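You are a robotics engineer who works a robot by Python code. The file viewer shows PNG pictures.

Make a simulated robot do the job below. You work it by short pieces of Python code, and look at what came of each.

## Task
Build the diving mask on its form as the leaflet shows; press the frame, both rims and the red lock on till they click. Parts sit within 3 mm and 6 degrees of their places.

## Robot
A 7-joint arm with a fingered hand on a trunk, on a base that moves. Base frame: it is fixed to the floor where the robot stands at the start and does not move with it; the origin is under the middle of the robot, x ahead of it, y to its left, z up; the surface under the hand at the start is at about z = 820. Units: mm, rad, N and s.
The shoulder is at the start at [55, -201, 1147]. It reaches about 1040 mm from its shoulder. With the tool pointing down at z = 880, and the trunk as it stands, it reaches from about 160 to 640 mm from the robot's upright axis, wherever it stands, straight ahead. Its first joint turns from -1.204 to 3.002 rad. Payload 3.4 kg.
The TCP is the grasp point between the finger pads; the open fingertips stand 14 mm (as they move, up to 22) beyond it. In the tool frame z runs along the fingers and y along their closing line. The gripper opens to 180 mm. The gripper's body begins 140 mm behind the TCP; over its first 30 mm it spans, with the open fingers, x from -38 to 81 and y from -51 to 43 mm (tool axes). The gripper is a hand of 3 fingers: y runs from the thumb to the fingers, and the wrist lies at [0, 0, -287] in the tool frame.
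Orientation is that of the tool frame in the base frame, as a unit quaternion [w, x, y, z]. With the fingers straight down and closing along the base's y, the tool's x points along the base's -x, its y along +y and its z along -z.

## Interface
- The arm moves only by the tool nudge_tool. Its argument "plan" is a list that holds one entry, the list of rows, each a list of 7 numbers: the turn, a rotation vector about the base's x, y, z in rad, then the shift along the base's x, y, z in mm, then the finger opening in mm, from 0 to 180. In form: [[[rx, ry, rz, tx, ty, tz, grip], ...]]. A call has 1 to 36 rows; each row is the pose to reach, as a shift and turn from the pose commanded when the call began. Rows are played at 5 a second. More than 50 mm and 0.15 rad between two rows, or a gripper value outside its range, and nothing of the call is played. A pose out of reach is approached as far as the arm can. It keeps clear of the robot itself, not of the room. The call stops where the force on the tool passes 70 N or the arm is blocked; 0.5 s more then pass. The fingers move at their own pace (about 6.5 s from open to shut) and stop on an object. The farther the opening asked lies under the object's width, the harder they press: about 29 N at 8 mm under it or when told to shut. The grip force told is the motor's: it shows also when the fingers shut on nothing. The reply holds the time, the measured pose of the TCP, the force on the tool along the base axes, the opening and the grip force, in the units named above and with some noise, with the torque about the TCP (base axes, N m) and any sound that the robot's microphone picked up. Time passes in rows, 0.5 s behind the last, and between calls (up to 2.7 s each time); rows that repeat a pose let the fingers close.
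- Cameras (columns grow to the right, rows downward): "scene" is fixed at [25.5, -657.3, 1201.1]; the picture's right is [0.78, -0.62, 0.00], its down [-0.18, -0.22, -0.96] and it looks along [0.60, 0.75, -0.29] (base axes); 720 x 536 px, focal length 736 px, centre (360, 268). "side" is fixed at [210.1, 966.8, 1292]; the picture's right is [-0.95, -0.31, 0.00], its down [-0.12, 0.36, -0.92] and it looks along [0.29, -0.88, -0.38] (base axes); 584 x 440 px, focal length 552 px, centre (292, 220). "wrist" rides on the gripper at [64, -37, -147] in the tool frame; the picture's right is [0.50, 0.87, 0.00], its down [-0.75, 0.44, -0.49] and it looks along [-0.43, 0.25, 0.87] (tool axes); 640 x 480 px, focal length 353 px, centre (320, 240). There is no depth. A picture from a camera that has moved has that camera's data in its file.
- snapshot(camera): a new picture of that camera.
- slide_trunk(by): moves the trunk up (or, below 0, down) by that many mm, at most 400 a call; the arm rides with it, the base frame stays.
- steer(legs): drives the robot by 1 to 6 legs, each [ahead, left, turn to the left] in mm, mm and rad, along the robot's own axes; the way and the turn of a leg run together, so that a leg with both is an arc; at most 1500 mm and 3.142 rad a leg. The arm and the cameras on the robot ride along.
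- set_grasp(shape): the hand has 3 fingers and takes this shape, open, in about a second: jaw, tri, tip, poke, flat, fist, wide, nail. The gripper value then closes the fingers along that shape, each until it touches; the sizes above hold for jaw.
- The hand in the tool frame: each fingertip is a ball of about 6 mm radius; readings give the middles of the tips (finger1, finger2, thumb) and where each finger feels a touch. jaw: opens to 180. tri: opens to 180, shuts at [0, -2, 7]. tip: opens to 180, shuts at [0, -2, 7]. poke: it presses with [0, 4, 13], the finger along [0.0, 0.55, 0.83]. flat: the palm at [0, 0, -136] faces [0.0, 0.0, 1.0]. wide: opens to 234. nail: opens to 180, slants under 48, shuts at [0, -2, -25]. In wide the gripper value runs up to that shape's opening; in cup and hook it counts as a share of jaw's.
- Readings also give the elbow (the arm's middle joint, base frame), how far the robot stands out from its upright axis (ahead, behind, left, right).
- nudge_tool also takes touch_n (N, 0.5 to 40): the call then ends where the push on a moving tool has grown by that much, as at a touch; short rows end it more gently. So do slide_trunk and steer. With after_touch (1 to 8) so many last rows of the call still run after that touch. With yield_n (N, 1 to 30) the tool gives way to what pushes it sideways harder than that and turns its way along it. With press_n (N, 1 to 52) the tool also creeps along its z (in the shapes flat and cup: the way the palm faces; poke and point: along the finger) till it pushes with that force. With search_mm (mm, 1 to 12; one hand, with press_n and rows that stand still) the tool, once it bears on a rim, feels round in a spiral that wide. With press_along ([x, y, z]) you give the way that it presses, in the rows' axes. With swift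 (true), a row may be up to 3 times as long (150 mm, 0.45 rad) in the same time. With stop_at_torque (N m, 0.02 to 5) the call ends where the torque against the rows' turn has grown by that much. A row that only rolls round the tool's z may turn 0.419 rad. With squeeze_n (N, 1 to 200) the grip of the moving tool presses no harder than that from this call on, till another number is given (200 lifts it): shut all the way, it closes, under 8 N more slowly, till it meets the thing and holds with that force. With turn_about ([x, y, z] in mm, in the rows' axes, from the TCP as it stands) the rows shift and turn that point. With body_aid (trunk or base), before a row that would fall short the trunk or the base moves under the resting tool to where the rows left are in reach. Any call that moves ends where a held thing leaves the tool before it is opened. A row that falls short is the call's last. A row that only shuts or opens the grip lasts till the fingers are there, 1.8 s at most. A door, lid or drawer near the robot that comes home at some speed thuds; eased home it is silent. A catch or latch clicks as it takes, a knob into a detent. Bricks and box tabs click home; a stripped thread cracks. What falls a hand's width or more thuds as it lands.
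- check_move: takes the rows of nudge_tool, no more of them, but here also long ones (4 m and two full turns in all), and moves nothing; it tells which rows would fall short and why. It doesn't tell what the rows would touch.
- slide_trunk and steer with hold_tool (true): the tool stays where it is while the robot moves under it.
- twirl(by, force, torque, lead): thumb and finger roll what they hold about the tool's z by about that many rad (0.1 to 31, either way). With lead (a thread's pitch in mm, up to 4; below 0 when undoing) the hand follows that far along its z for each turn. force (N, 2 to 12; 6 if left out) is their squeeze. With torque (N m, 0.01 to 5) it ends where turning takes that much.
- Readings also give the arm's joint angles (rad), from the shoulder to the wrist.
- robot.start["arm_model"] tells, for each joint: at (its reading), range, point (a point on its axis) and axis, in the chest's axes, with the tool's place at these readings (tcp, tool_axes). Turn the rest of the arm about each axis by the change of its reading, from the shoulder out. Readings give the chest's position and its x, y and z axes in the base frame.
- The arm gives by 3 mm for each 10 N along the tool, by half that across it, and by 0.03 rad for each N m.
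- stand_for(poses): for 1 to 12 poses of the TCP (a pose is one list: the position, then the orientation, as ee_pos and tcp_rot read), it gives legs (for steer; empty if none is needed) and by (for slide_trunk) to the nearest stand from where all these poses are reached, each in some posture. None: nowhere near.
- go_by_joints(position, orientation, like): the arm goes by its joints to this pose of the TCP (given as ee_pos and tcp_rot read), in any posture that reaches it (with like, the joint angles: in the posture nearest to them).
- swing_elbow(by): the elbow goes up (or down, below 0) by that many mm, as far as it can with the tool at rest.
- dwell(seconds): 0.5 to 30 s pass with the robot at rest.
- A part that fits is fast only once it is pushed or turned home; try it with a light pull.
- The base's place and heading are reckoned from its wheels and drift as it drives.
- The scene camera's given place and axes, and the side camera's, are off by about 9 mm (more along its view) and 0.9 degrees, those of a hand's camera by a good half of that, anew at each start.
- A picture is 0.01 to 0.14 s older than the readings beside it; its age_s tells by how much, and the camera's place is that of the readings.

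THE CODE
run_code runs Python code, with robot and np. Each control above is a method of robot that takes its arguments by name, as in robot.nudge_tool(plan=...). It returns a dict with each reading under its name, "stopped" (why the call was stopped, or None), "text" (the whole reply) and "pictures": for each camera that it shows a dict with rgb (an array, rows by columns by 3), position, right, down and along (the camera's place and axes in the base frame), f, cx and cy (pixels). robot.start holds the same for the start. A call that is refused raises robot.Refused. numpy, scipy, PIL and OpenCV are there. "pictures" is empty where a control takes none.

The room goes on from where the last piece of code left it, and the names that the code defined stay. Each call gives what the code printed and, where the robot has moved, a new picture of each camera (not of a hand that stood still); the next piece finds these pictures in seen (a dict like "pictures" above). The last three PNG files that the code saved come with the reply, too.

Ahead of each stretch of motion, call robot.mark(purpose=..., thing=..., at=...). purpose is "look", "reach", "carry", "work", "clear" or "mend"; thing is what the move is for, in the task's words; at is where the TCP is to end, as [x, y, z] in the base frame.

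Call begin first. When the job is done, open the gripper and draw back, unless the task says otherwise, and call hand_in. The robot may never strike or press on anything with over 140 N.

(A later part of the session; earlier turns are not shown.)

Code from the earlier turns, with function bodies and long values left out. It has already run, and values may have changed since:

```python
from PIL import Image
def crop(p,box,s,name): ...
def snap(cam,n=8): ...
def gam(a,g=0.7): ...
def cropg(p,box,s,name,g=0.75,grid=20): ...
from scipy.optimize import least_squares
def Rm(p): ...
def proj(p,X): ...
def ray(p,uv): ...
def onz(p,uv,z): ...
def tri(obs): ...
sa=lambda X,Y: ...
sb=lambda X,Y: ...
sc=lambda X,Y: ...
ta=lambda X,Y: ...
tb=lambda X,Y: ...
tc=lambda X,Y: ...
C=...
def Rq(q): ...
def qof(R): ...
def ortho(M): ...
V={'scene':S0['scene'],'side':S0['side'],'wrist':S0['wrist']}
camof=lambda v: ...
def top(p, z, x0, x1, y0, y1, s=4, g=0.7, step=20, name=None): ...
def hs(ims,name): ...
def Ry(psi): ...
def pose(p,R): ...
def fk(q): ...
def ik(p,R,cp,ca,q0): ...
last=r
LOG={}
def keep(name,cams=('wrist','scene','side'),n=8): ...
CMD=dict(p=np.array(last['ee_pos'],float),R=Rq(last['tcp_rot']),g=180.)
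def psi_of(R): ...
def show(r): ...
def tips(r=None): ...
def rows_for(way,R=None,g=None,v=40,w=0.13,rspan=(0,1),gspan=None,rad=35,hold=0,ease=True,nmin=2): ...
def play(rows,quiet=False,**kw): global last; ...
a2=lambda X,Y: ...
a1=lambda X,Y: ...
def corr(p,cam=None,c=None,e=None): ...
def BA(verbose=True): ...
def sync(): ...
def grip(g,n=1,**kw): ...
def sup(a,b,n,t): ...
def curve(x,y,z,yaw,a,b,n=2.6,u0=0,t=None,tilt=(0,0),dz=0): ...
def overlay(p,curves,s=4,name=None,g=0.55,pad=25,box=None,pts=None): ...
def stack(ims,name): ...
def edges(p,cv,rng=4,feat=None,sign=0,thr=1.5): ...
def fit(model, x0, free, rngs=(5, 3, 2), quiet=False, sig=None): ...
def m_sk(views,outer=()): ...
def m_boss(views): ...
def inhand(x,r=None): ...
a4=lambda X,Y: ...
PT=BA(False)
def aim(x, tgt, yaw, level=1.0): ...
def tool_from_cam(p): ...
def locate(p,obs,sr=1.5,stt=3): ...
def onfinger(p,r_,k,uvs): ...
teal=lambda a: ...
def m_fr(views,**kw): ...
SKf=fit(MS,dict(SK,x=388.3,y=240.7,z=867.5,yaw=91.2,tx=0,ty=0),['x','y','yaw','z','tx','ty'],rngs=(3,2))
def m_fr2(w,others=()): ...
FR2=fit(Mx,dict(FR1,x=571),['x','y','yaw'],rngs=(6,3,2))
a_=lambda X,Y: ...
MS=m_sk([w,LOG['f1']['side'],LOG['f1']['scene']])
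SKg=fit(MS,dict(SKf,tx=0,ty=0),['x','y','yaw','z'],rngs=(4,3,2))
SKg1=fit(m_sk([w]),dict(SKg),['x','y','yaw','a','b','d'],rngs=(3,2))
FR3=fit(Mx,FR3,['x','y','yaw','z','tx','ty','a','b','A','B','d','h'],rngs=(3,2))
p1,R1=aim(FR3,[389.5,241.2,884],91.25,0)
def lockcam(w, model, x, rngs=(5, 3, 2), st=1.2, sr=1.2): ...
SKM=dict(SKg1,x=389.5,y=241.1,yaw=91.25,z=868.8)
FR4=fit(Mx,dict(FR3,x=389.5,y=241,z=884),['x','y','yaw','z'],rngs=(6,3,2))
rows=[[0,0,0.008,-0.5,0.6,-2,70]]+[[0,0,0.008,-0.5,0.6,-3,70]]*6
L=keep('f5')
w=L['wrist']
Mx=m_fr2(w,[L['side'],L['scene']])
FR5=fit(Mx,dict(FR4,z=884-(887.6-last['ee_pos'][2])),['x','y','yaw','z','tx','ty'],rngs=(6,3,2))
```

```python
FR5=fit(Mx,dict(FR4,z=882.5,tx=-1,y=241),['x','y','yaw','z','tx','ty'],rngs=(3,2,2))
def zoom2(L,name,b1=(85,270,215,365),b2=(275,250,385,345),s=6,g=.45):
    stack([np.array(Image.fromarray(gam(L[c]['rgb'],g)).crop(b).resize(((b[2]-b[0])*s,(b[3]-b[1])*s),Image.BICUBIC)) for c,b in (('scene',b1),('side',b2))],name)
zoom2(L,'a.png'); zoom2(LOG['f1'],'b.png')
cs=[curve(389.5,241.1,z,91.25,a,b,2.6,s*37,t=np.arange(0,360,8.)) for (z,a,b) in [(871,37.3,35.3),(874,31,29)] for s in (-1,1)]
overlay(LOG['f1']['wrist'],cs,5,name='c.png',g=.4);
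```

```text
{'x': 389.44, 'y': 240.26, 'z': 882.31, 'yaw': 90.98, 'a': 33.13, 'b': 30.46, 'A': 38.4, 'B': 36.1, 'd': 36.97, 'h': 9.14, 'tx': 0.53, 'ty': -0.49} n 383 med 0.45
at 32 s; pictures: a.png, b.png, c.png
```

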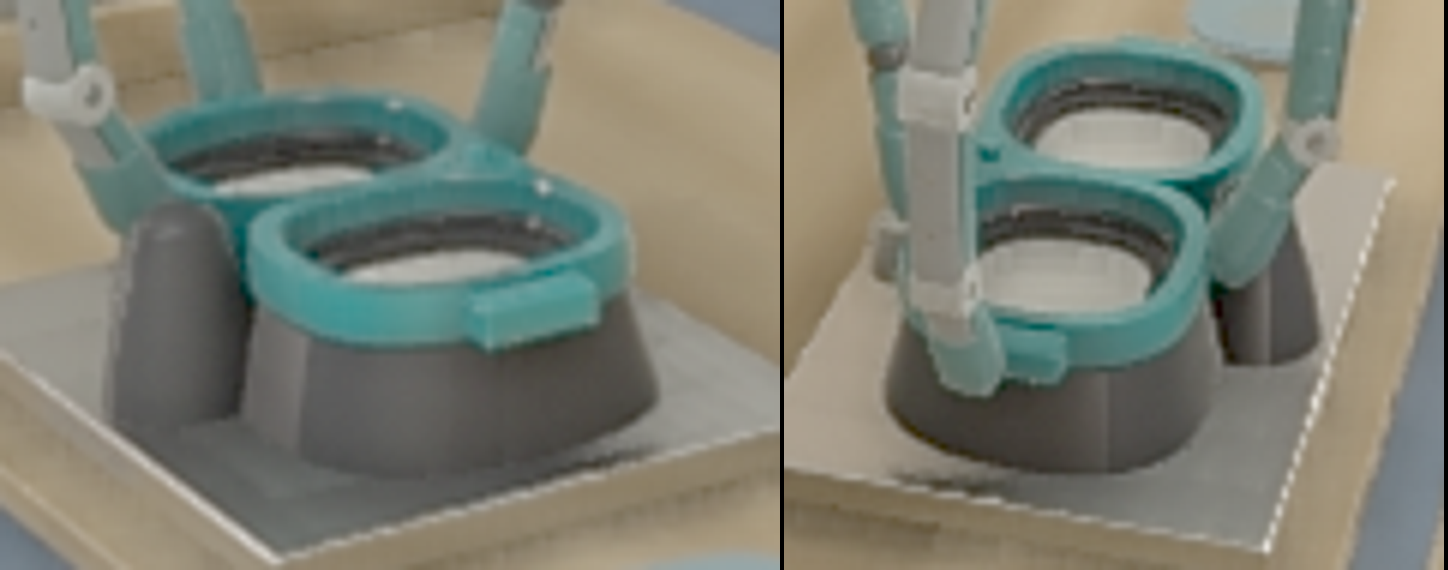

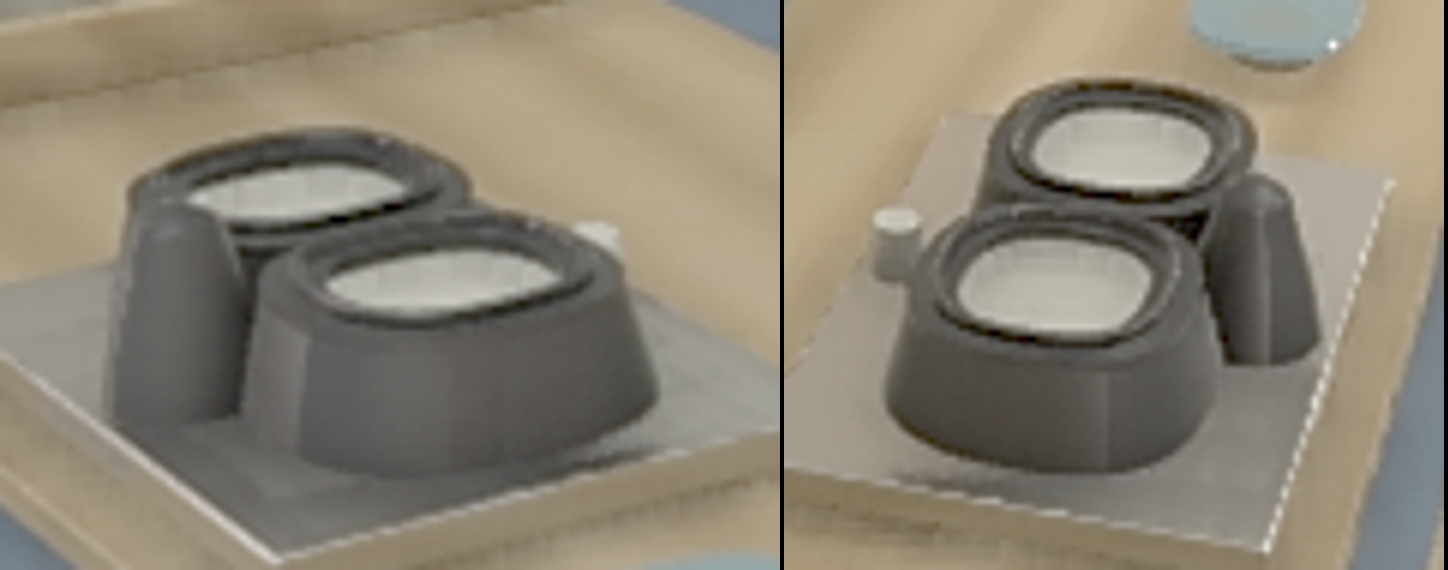

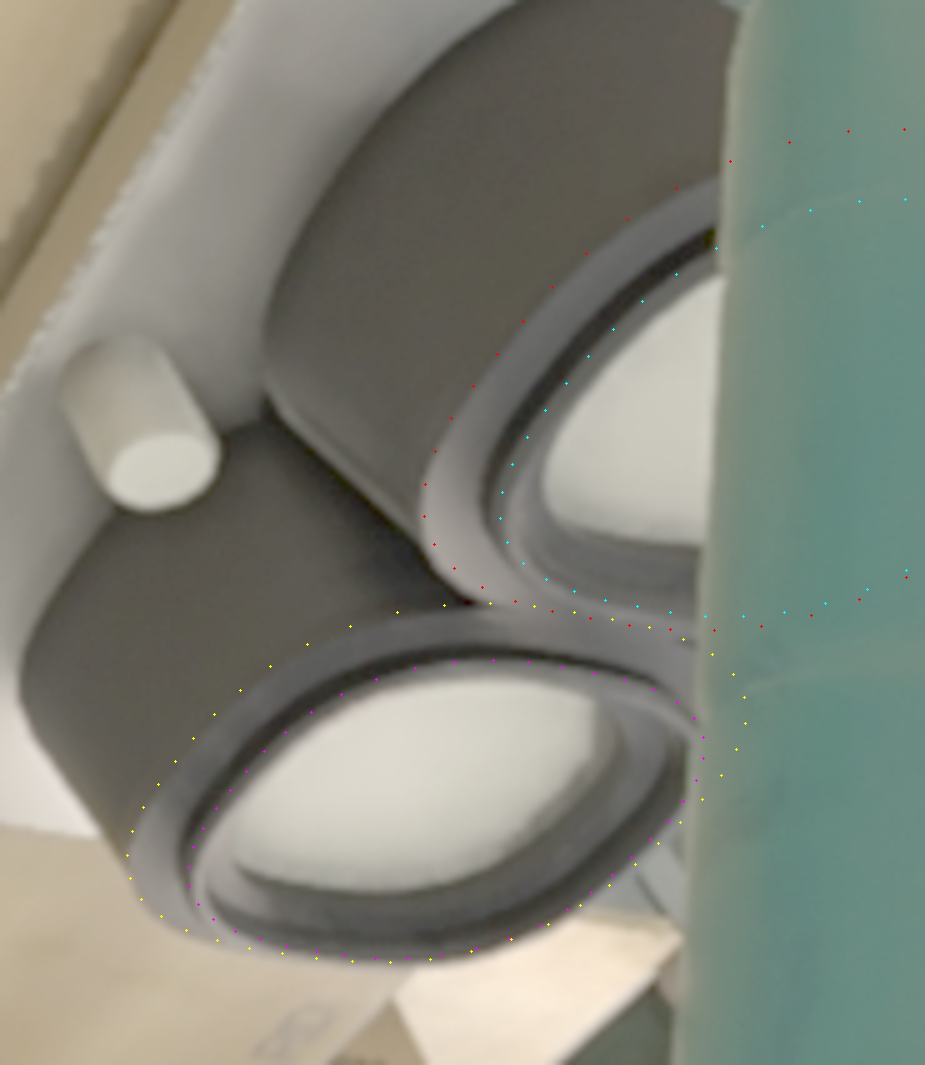

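```python
robot.mark(purpose='work',thing='teal frame',at=[392,287.5,884])
r=grip(70,4,press_n=14); sync(); keep('f6')
play([[0,0,0,0,0,3,70],[0,0,0,0,0,6,70],[0,0,0,0,0,8,70],[0,0,0,0,0,8,70]]); L=keep('f7')
zoom2(LOG['f6'],'a.png'); zoom2(L,'b.png')
```

```text
clock: 33.1
ee_pos: [391.8, 286.6, 885.1]
tcp_rot: [0.002, -0.477, 0.879, -0.003]
wrist_force: [-2.7, -0.2, 12.4]
mean force: [-1.53, -0.67, 9.87]
wrist_torque: [-0.11, 0.02, -0.06]
finger_gap: 77.4
gripper_force: 8.4
fingertips: [[41.8, 24.1, 7.7], [-38.0, 21.9, 7.8], [0.7, -42.3, 7.2]]
touch: [[39.8, 21.4, 8.9], [-35.1, 19.8, 6.4], [1.7, -39.5, 8.2]]
joint angles: [1.735, 0.466, -1.539, 2.208, 1.63, -1.597, -0.82]
elbow: [349.8, -77.2, 1164.5]
joints allow a turn about the tool's z of: [3.84, -2.094]
chest position: [-23.2, 265.7, 1147.9]
psi 56.97 z axis [    6.    -3. -1000.] cmd [392.  287.7 885.5] stopped: None
clock: 34.0
ee_pos: [391.8, 285.3, 886.1]
tcp_rot: [-0.001, -0.476, 0.879, -0.003]
wrist_force: [-2.7, -0.9, -0.8]
wrist_torque: [-0.02, 0.02, -0.11]
finger_gap: 77.3
gripper_force: 8.1
fingertips: [[41.8, 24.1, 7.7], [-38.0, 21.9, 7.8], [0.7, -42.3, 7.2]]
touch: [[40.1, 20.5, 7.7], [-35.1, 20.1, 7.5], [1.9, -39.4, 8.6]]
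joint angles: [1.738, 0.464, -1.534, 2.206, 1.639, -1.6, -0.819]
elbow: [351.8, -73.1, 1164.9]
joints allow a turn about the tool's z of: [3.84, -2.094]
chest position: [-23.7, 264.9, 1148.1]
psi 56.87 z axis [    1.    -6. -1000.] cmd [391.8 286.6 893.1] stopped: None
at 34 s; pictures: scene, wrist, side, a.png, b.png
```

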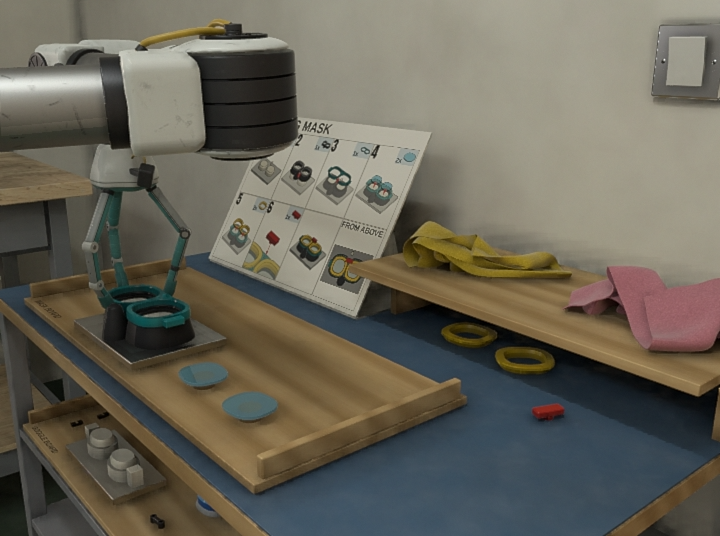

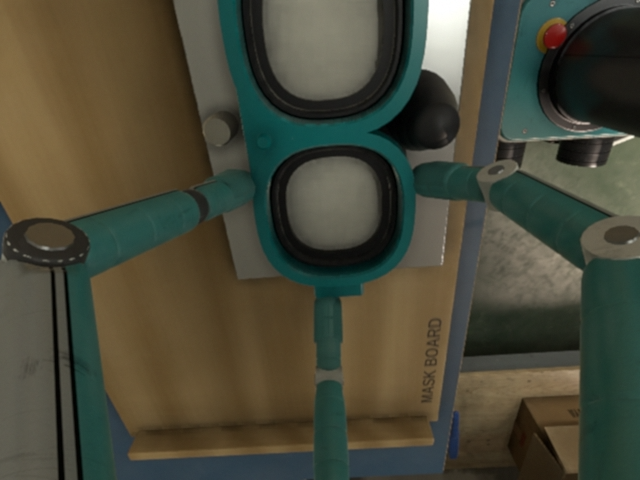

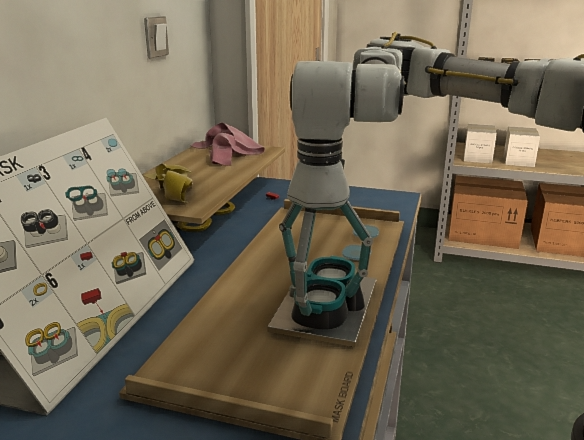

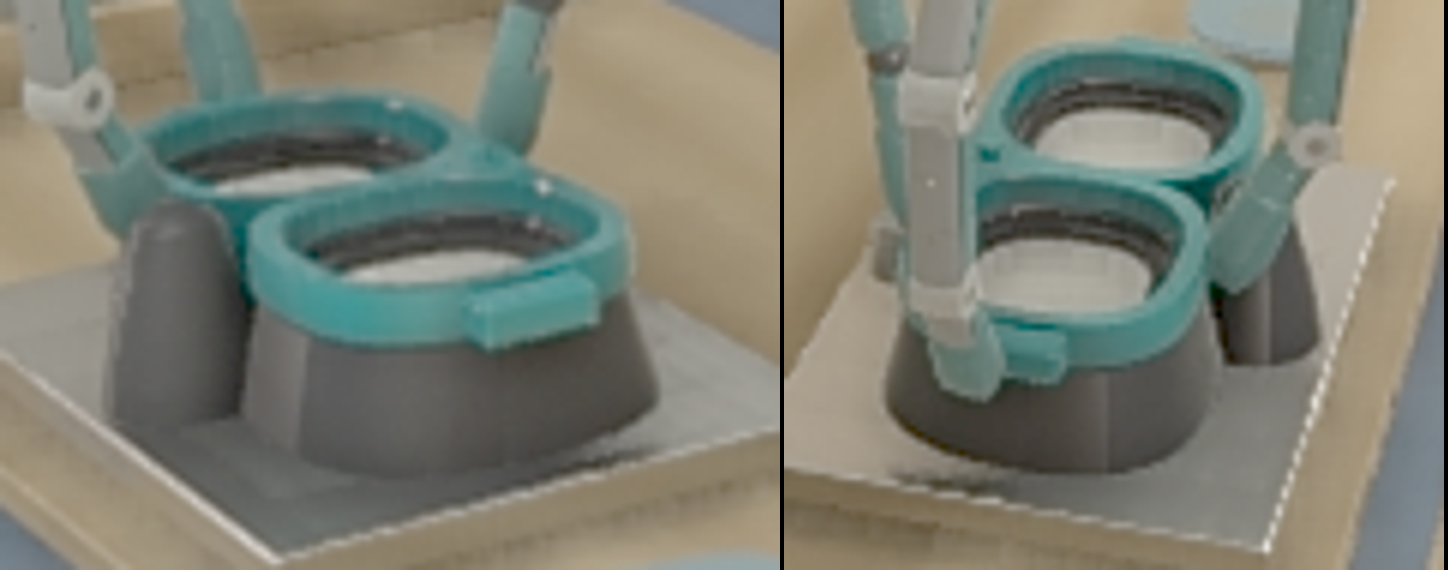

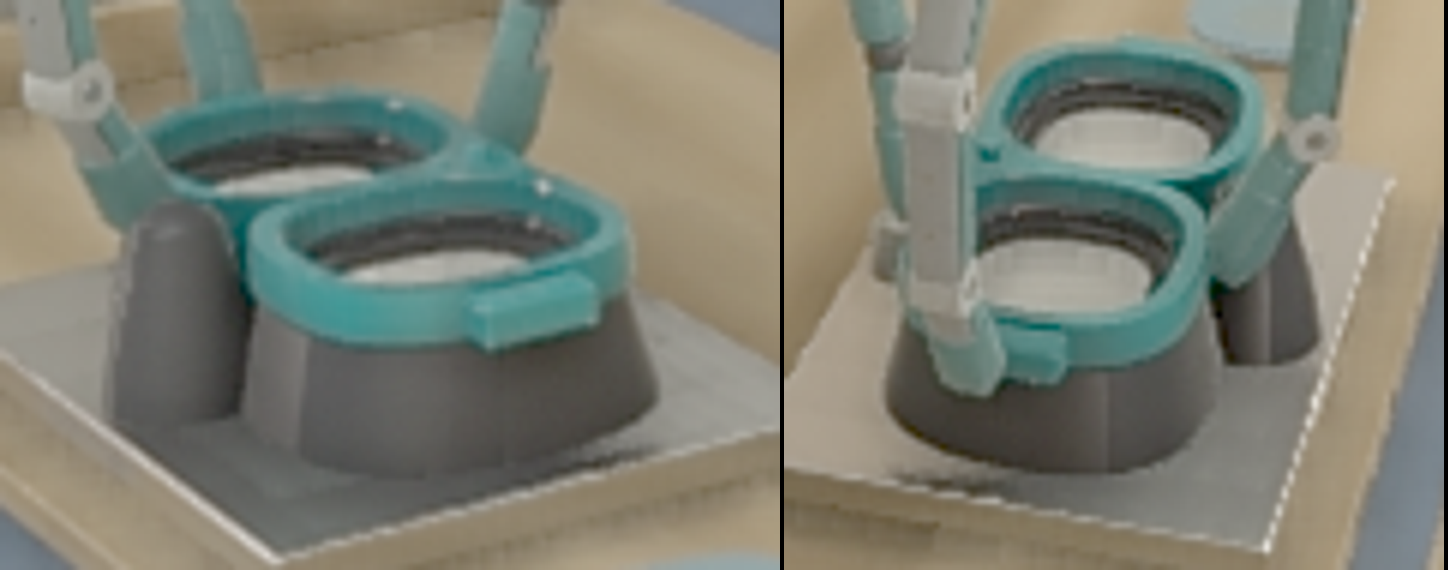

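```python
sync()
play([[0,0,0,0,0,3,70]]*2); L=keep('f8'); zoom2(L,'b.png')
```

```text
clock: 34.6
ee_pos: [392.3, 285.8, 889.3]
tcp_rot: [0.0, -0.476, 0.879, -0.002]
wrist_force: [-1.8, -0.9, -1.8]
wrist_torque: [0.07, 0.05, -0.05]
finger_gap: 77.3
gripper_force: 8.4
fingertips: [[41.8, 24.1, 7.7], [-38.3, 21.3, 6.4], [0.7, -42.3, 7.2]]
touch: [[40.3, 21.4, 7.8], [-34.1, 19.9, 6.7], [2.0, -40.0, 7.8]]
joint angles: [1.742, 0.468, -1.531, 2.21, 1.642, -1.6, -0.819]
elbow: [353.1, -76.5, 1168.9]
joints allow a turn about the tool's z of: [3.84, -2.094]
chest position: [-23.2, 264.8, 1148.2]
psi 56.87 z axis [    2.    -4. -1000.] cmd [391.8 285.3 889.1] stopped: None
at 35 s; pictures: scene, wrist, side, b.png
```

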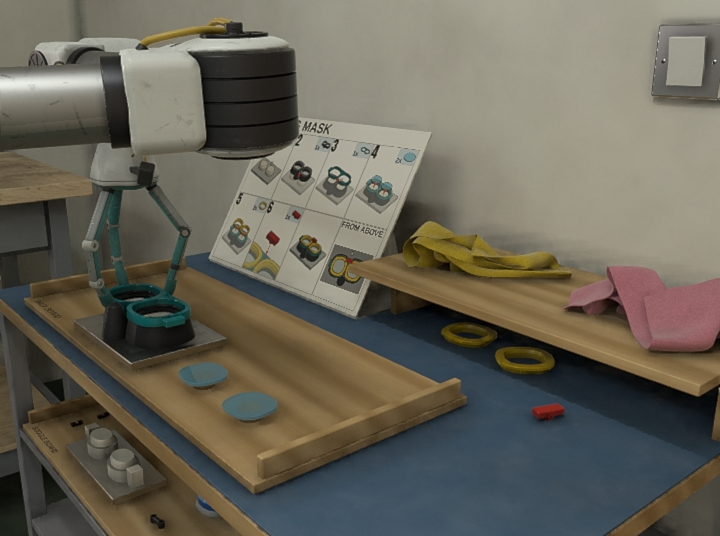

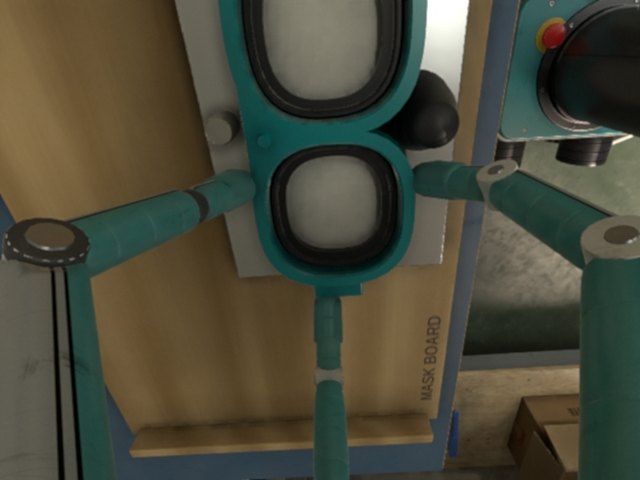

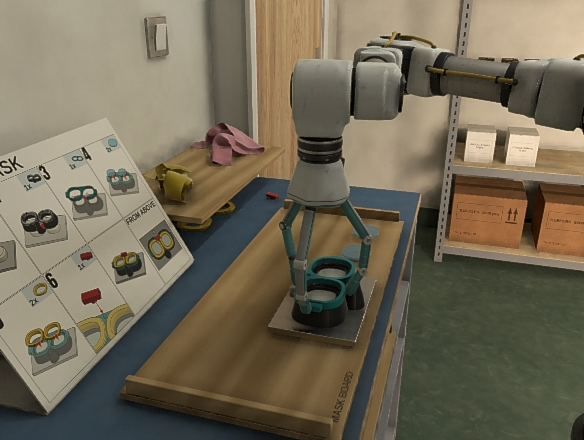

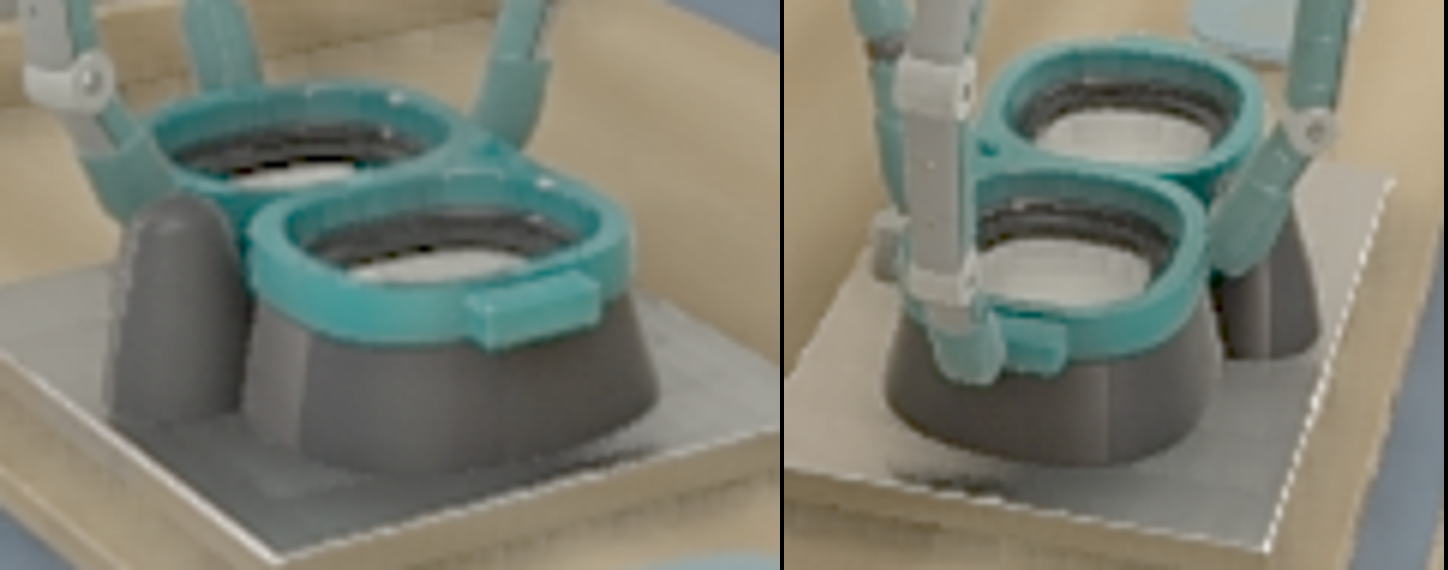

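```python
blue=lambda a:(a[...,2]-a[...,0])/(a.sum(-1)+20)*300
def m_lens(views,t=None,**kw):
    kw=kw or dict(feat=blue,sign=-1,thr=2)
    return lambda x:[(p,sil(p,x,x['a'],x['b'],x['h'],t=t),kw) for p in views]
def sil(p,x,a,b,h,inner=False,t=None,z0=0,u0=0):
    tl=(x.get('tx',0),x.get('ty',0)); cam=corr(p)['position']; n=x.get('n',2.6)
    ct=curve(x['x'],x['y'],x['z'],x['yaw'],a,b,n,u0,t=t,tilt=tl,dz=z0); cb=curve(x['x'],x['y'],x['z'],x['yaw'],a,b,n,u0,t=t,tilt=tl,dz=z0-h)
    T=np.gradient(ct,axis=0); N=np.c_[T[:,1],-T[:,0]]; face=((cam[:2]-ct[:,:2])*N).sum(1)>0
    return np.where(((~face) if inner else face)[:,None],cb,ct)
LN={}
for k in ['lens1','lens2']:
    Ml=m_lens([V['scene'],V['side']]+([V['wrist']] if k=='lens1' else []))
    for y0 in (0,45):
        LN[k,y0]=fit(Ml,dict(x=PT[k][0],y=PT[k][1],z=847,yaw=y0,a=30,b=30,h=3),['x','y','z','yaw','a','b'],rngs=(4,3,2,2))
Image.fromarray(np.vstack([top(V[c],846,325,430,-95,115,4) for c in ['side','scene']])).save('a.png')
```

```text
{'x': 377.79, 'y': 60.59, 'z': 847.16, 'yaw': -7.13, 'a': 25.97, 'b': 28.2, 'h': 3.0} n 204 med 0.21
{'x': 377.15, 'y': 60.82, 'z': 847.13, 'yaw': 65.36, 'a': 28.39, 'b': 26.92, 'h': 3.0} n 182 med 0.36
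{'x': 379.89, 'y': -39.9, 'z': 847.36, 'yaw': 5.33, 'a': 25.91, 'b': 28.21, 'h': 3.0} n 180 med 0.21
{'x': 379.66, 'y': -39.72, 'z': 847.34, 'yaw': 8.34, 'a': 26.13, 'b': 28.29, 'h': 3.0} n 172 med 0.19
at 35 s; pictures: a.png
```

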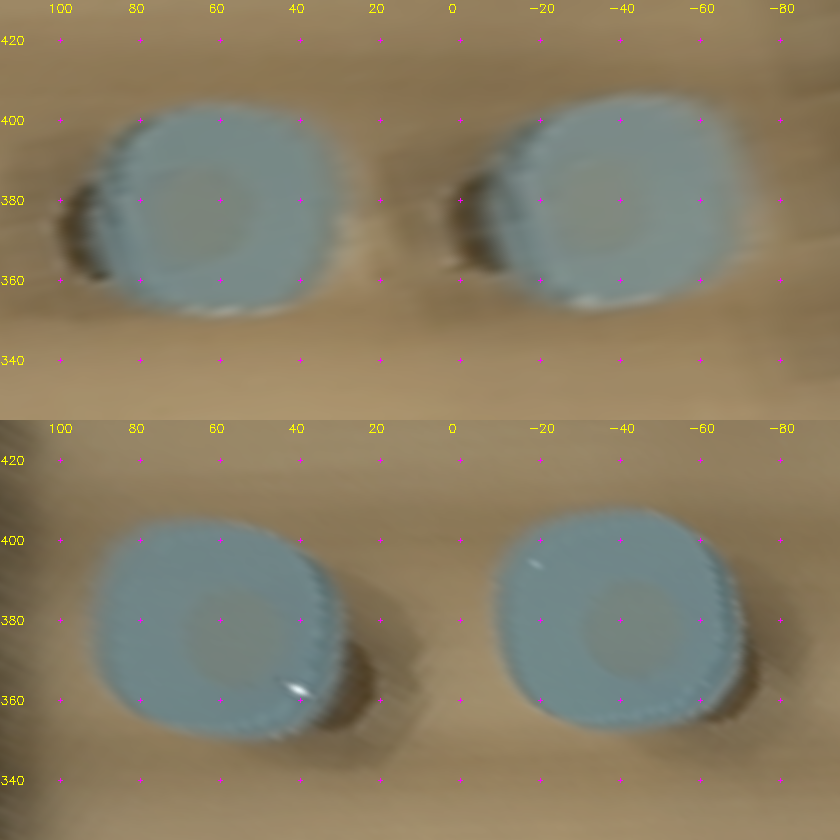

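```python
robot.mark(purpose='clear',thing='teal frame',at=[392,286,920])
play([[0,0,0,0,0.5,-3,70],[0,0,0,0,0.5,-5,70],[0,0,0,0,0.5,-5,96]],quiet=True); print(last['finger_gap'],last['wrist_force'],last['ee_pos'],last.get('touch'))
sync()
robot.mark(purpose='reach',thing='first lens',at=[377.8,60.6,854])
rows=rows_for([CMD['p']+[0,0,42],[377.8,60.6,922],[377.8,60.6,870]],Ry(52.9),68,v=28,rspan=(0.12,0.85),gspan=(0.15,0.6),rad=30,hold=1)
play(rows); L=keep('l1'); w=L['wrist']
Ml=m_lens([w])
L1=fit(Ml,dict(x=377.8,y=60.6,z=847.1,yaw=82.9,a=28.2,b=26,h=3),['x','y','yaw','a','b'],rngs=(7,4,2))
overlay(w,[c for p,c,k in Ml(L1)],4,name='a.png',pad=50);
```

```text
96.2 [0.3, 0.6, -0.1] [391.3, 286.4, 885.0] None
clock: 39.1
ee_pos: [378.7, 60.7, 869.7]
tcp_rot: [-0.001, -0.445, 0.895, 0.001]
wrist_force: [-0.1, -0.4, -0.1]
wrist_torque: [-0.01, -0.02, -0.05]
finger_gap: 68.3
gripper_force: 0.1
fingertips: [[34.7, 19.4, 8.3], [-34.9, 20.7, 6.5], [0.0, -41.8, 6.3]]
joint angles: [1.684, 1.089, -1.522, 2.438, 1.602, -1.606, -1.143]
elbow: [200.9, -260.7, 1148.2]
joints allow a turn about the tool's z of: [4.014, -1.745]
chest position: [-23.2, 262.4, 1148.6]
psi 52.87 z axis [   -3.     1. -1000.] cmd [377.8  60.6 870. ] stopped: None
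{'x': 377.03, 'y': 59.97, 'z': 847.1, 'yaw': 85.05, 'a': 27.72, 'b': 25.99, 'h': 3.0} n 90 med 0.24
at 39 s; pictures: scene, wrist, side, a.png
```

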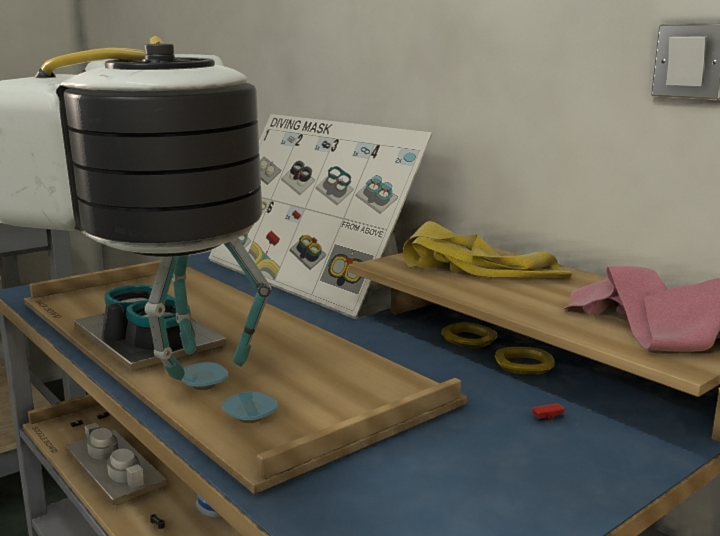

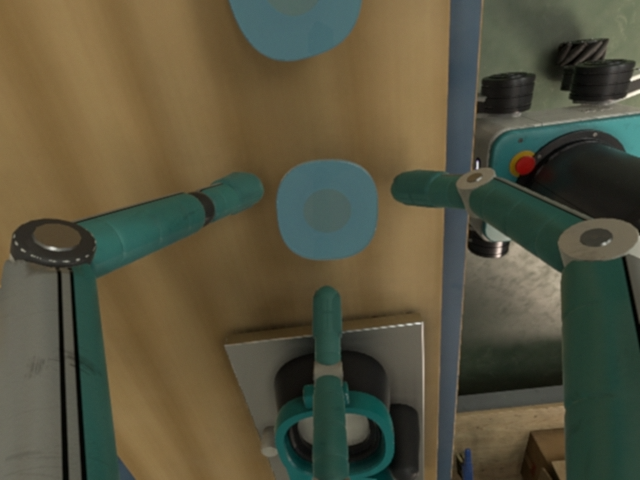

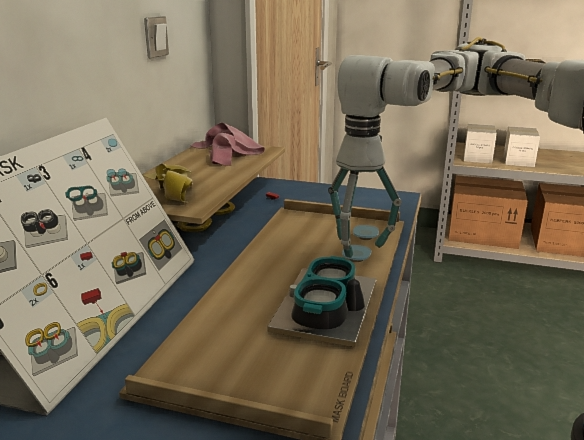

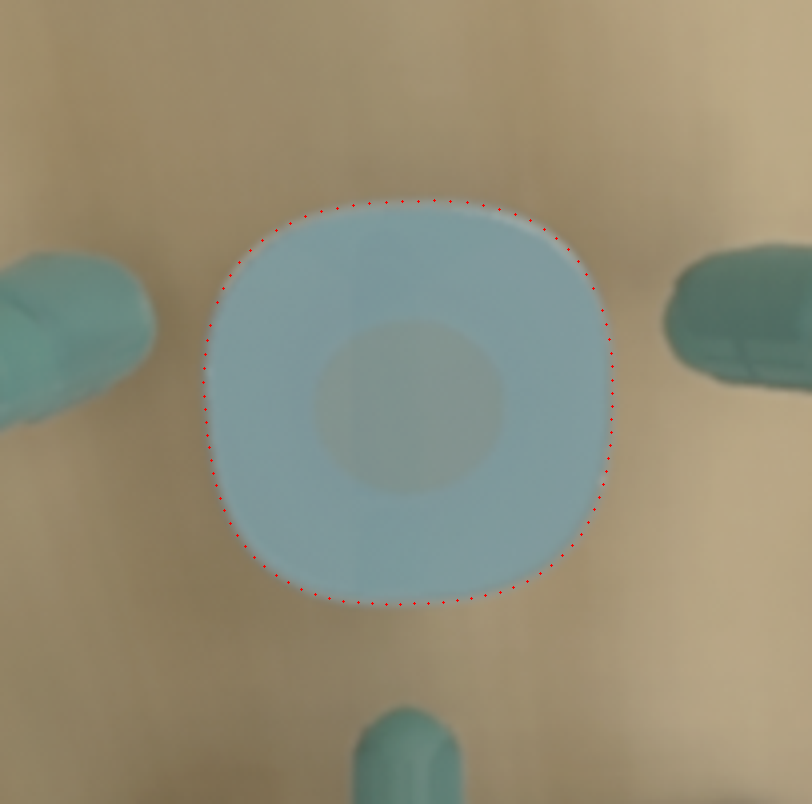

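```python
COFF=np.array([64.7,-36.8,-146.6])
def tcp_cam(w,r=None):
    r=r or last; e=w.get('e'); return w['position']+(0 if e is None else e[:3])-Rq(r['tcp_rot']).apply(COFF)
e=tcp_cam(w); print(e)
p1=CMD['p']+np.array([L1['x'],L1['y'],853.6])-e
play(rows_for([p1],Ry(55),68,v=7),quiet=True); print(last['ee_pos'],last['wrist_force'],last.get('touch'))
grip(42,3,squeeze_n=4); L=keep('l2'); w=L['wrist']
Ml=m_lens([w])
L2=fit(Ml,L1,['x','y','yaw'],rngs=(6,4,2))
stack([overlay(w,[c for p,c,k in Ml(L2)],3.5,pad=40)]+[overlay(L[c],[sil(L[c],L2,L2['a'],L2['b'],3)],6,pad=20) for c in ('scene','side')],'a.png')
```

```text
[377.92  61.03 869.34]
[376.9, 59.8, 853.5] [-0.7, -0.3, -0.1] None
clock: 41.4
ee_pos: [376.9, 59.8, 853.4]
tcp_rot: [-0.003, -0.462, 0.887, 0.003]
wrist_force: [-0.3, -0.2, -0.2]
mean force: [-0.02, 0.0, -0.01]
wrist_torque: [0.03, 0.02, 0.01]
finger_gap: 54.3
gripper_force: 4.3
fingertips: [[26.7, 16.0, 7.3], [-28.2, 16.4, 7.0], [0.2, -33.0, 7.0]]
touch: [[23.6, 13.6, 6.4], [-23.7, 14.0, 6.9], [0.3, -28.3, 7.2]]
joint angles: [1.651, 1.094, -1.539, 2.436, 1.56, -1.585, -1.187]
elbow: [201.3, -260.2, 1138.5]
joints allow a turn about the tool's z of: [4.189, -1.745]
chest position: [-23.2, 262.4, 1148.6]
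psi 55.03 z axis [   -8.     3. -1000.] cmd [376.92  59.54 854.26] stopped: None
{'x': 378.95, 'y': 60.72, 'z': 847.1, 'yaw': 85.43, 'a': 27.72, 'b': 25.99, 'h': 3.0} n 80 med 0.53
at 41 s; pictures: scene, wrist, side, a.png
```

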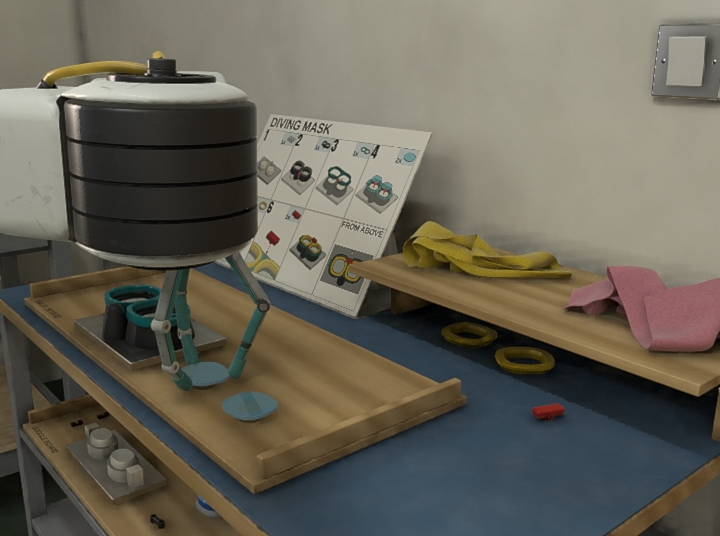

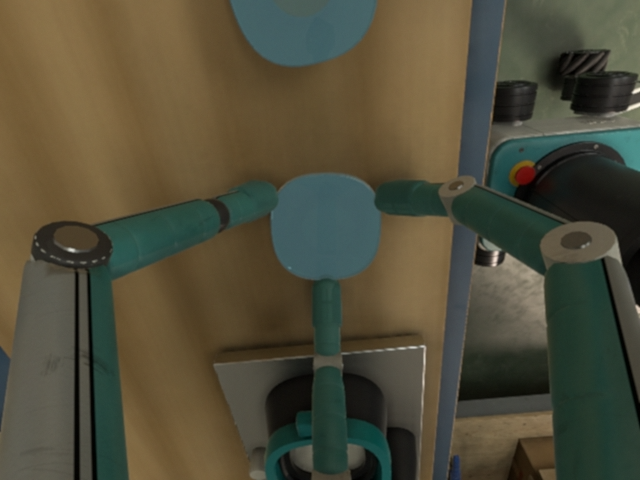

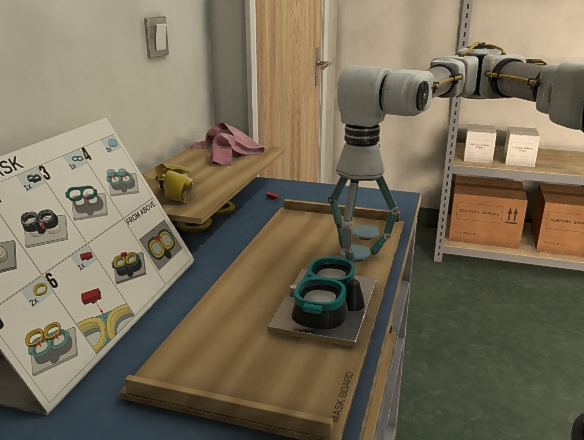

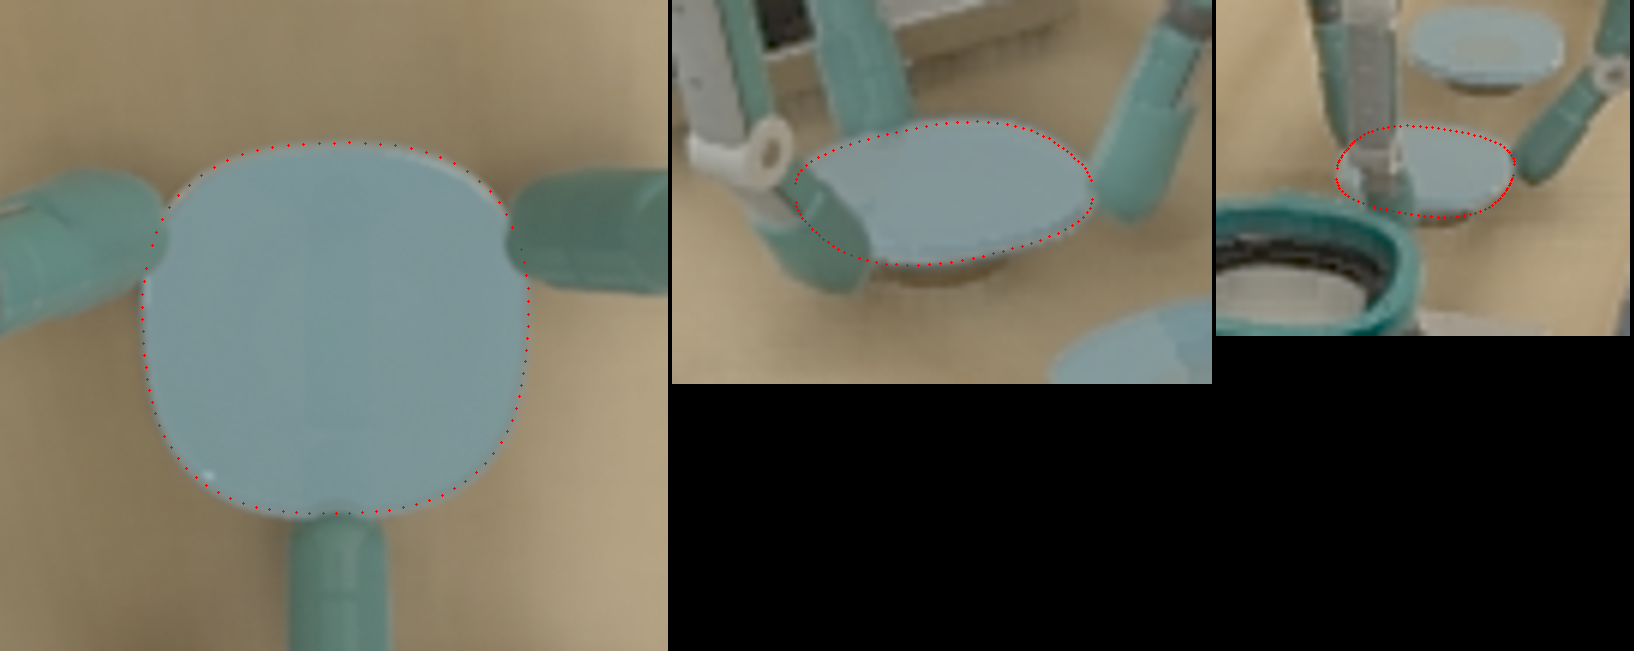

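```python
L2=fit(m_lens([w,L['scene'],L['side']]),dict(L2,z=848),['x','y','yaw','z','tx','ty','a','b'] if L2.update(tx=0,ty=0) is None and False else ['x','y','yaw','z','a','b'],rngs=(3,2))
off,dyaw=inhand(L2); print(off,dyaw,tcp_cam(w))
def eye(x,s): a=np.radians(x['yaw']); return np.array([x['x']+s*37*np.cos(a),x['y']+s*37*np.sin(a)])
EL=eye(SKM,1); Rt=Ry(91.25-dyaw); pt=np.r_[EL-Rt.apply(off)[:2]*.6,902]; print(pt)
robot.mark(purpose='carry',thing='first lens',at=[float(pt[0]),float(pt[1]),895.])
rows=rows_for([CMD['p']+[0,0,68],[pt[0],pt[1],922],pt],Rt,v=26,rspan=(0.17,0.85),rad=35,hold=1)
play(rows); L=keep('l3'); w=L['wrist']; cropg(w,(200,0,480,340),3.5,'a.png',g=.5)
```

```text
{'x': 378.98, 'y': 60.61, 'z': 848.13, 'yaw': 86.44, 'a': 28.07, 'b': 26.0, 'h': 3.0} n 219 med 0.22
[-1.87 -1.28  5.25] 31.41606969803064 [377.85  59.98 853.24]
[387.46 277.51 902.  ]
clock: 44.5
ee_pos: [387.7, 278.1, 901.7]
tcp_rot: [0.001, -0.499, 0.867, 0.003]
wrist_force: [-0.6, 0.1, -0.4]
wrist_torque: [-0.01, 0.01, -0.01]
finger_gap: 54.3
gripper_force: 3.6
fingertips: [[26.7, 16.0, 7.3], [-28.2, 16.4, 7.0], [0.2, -33.0, 7.0]]
touch: [[22.4, 12.9, 6.8], [-23.8, 14.0, 7.4], [-0.4, -28.4, 7.3]]
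joint angles: [1.758, 0.492, -1.508, 2.231, 1.676, -1.607, -0.873]
elbow: [349.3, -87.4, 1173.4]
joints allow a turn about the tool's z of: [3.84, -2.094]
chest position: [-22.0, 265.7, 1147.1]
psi 59.84 z axis [   -1.     6. -1000.] cmd [387.46 277.51 902.  ] stopped: None
at 44 s; pictures: scene, wrist, side, a.png
```

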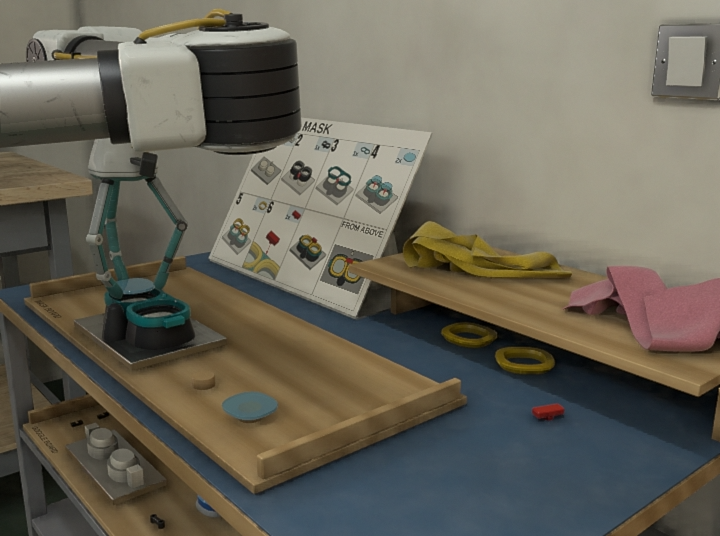

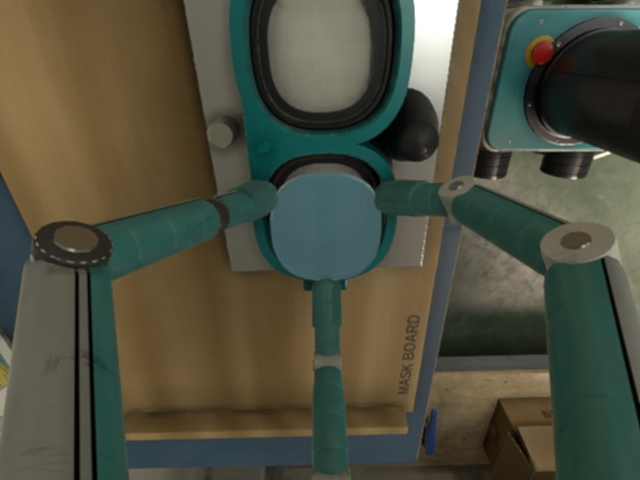

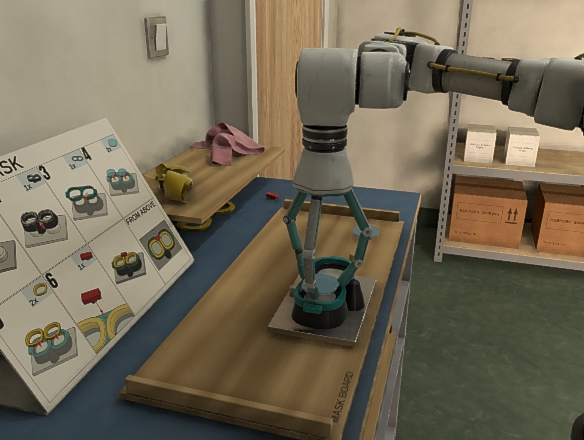

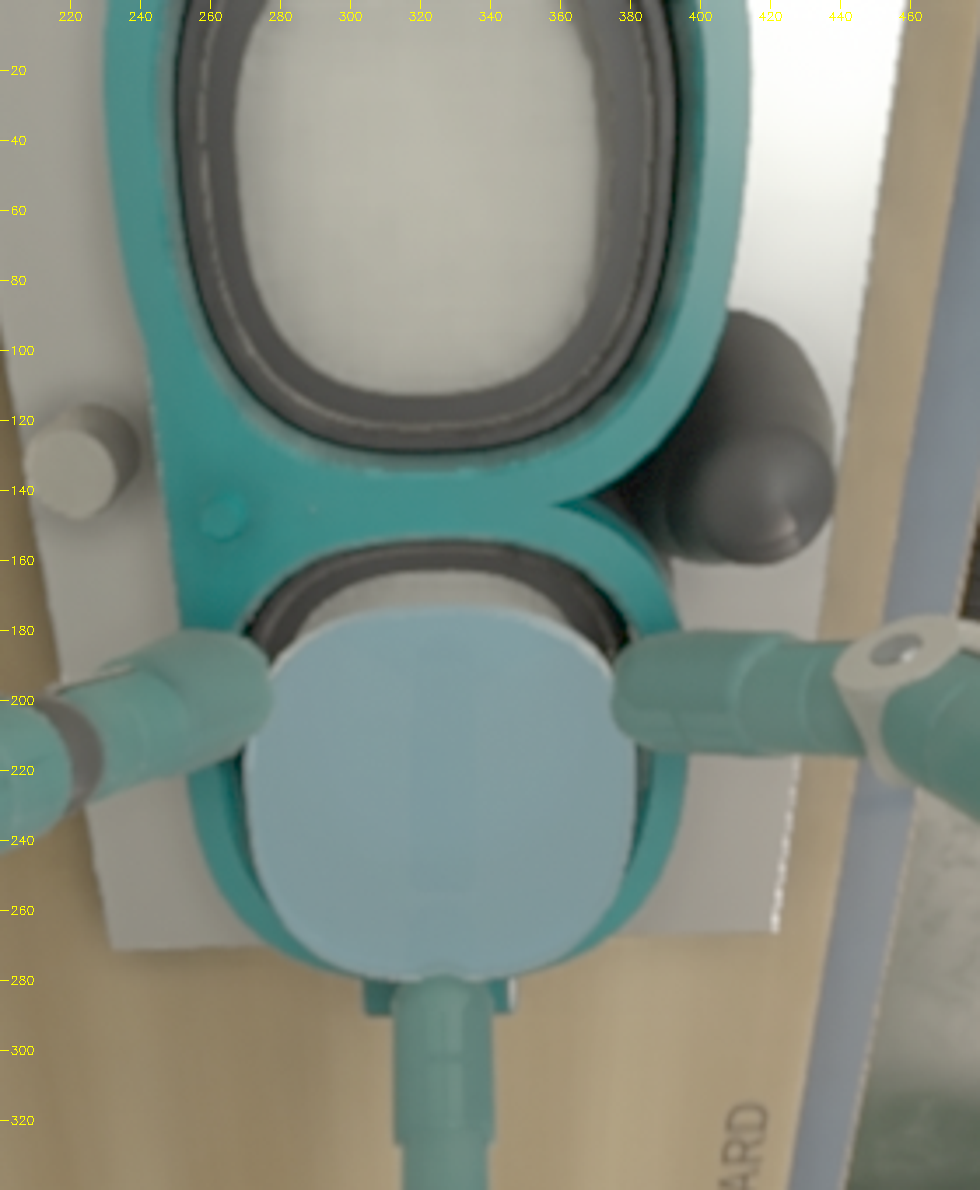

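```python
a_=lambda X,Y:(200+X/3.5,Y/3.5)
locate(w,dict(pl_fl=a_(110,951),pl_nl=a_(777,932),peg=a_(71,472)),stt=1.5)
def m_asm(w,eyes=(-1,1),cover=(),skirt=(-1,1),others=()):
    # frame on the skirt, as one thing; z is the frame's top
    def f(x):
        L=[]
        for s in (-1,1):
            t=np.arange(0,360,4.) if s not in cover else np.arange(-44,45,4.)+(180 if s>0 else 0)
            if s in eyes: L.append((w,curve(x['x'],x['y'],x['z'],x['yaw'],x['a'],x['b'],2.6,s*x['d'],t=t),dict(feat=teal,sign=1,thr=2)))
            if s in skirt: L.append((w,curve(x['x'],x['y'],x['z']-x['dz'],x['yaw'],x['sa'],x['sb'],2.6,s*x['d'],t=t),dict(sign=-1)))
        for p in (w,)+tuple(others):
            for s in (-1,1):
                for t in ([np.arange(22,125,4.),np.arange(-95,-21,4.)] if p is w else [np.arange(22,80,4.),np.arange(-80,-21,4.)]):
                    tt=t if s>0 else (180-t)[::-1]
                    L.append((p,sil(p,x,x['A'],x['B'],x['h'],t=tt,u0=s*x['d']),dict(feat=teal,sign=-1,thr=4)))
        return L
    return f
Ma=m_asm(w,cover=(1,),others=(LOG['l1']['side'],L['scene']))
AS=fit(Ma,dict(x=389.5,y=240.8,z=882,yaw=91.2,a=33.1,b=30.8,A=38.4,B=36.3,d=37,h=9.2,dz=13,sa=24.7,sb=23.2),['x','y','z','yaw'],rngs=(5,3))
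AS=fit(Ma,AS,['x','y','z','yaw','a','b','A','B','dz','sa','sb','d'],rngs=(2,2))
Ml=m_lens([w,L['scene'],L['side']])
L3=fit(m_lens([w]),dict(L2,x=388.7,y=278.5,z=896.5,yaw=91),['x','y','yaw'],rngs=(6,3,2))
L3b=fit(Ml,L3,['x','y','yaw','z'],rngs=(2,1.5))
print(eye(AS,1),tcp_cam(w),inhand(L3,dict(last,ee_pos=tcp_cam(w))))
stack([overlay(L[v],[c for p,c,k in Ma(AS)+Ml(L3) if p is L[v]],s,pad=15,g=.5) for v,s in [('wrist',2.8),('side',6),('scene',5)]],'a.png')
```

```text
e [ 0.5  -0.1  -1.45 -0.15  0.17 -0.13] res [ 1.03 -0.09 -0.6   0.44 -0.36 -0.33]
{'x': 389.65, 'y': 241.97, 'z': 879.93, 'yaw': 91.21, 'a': 33.1, 'b': 30.8, 'A': 38.4, 'B': 36.3, 'd': 37.0, 'h': 9.2, 'dz': 13.0, 'sa': 24.7, 'sb': 23.2} n 314 med 0.53
{'x': 389.6, 'y': 241.92, 'z': 879.65, 'yaw': 91.09, 'a': 32.71, 'b': 30.7, 'A': 38.54, 'B': 36.53, 'd': 37.42, 'h': 9.2, 'dz': 12.59, 'sa': 25.15, 'sb': 23.42} n 321 med 0.26
{'x': 387.41, 'y': 278.41, 'z': 896.5, 'yaw': 91.44, 'a': 28.07, 'b': 26.0, 'h': 3.0} n 51 med 0.39
{'x': 387.5, 'y': 278.5, 'z': 896.46, 'yaw': 90.99, 'a': 28.07, 'b': 26.0, 'h': 3.0} n 145 med 0.47
[388.89 278.91] [388.1  278.44 900.01] (array([0.39, 0.57, 3.51]), np.float64(31.5994113418029))
at 44 s; pictures: a.png
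```

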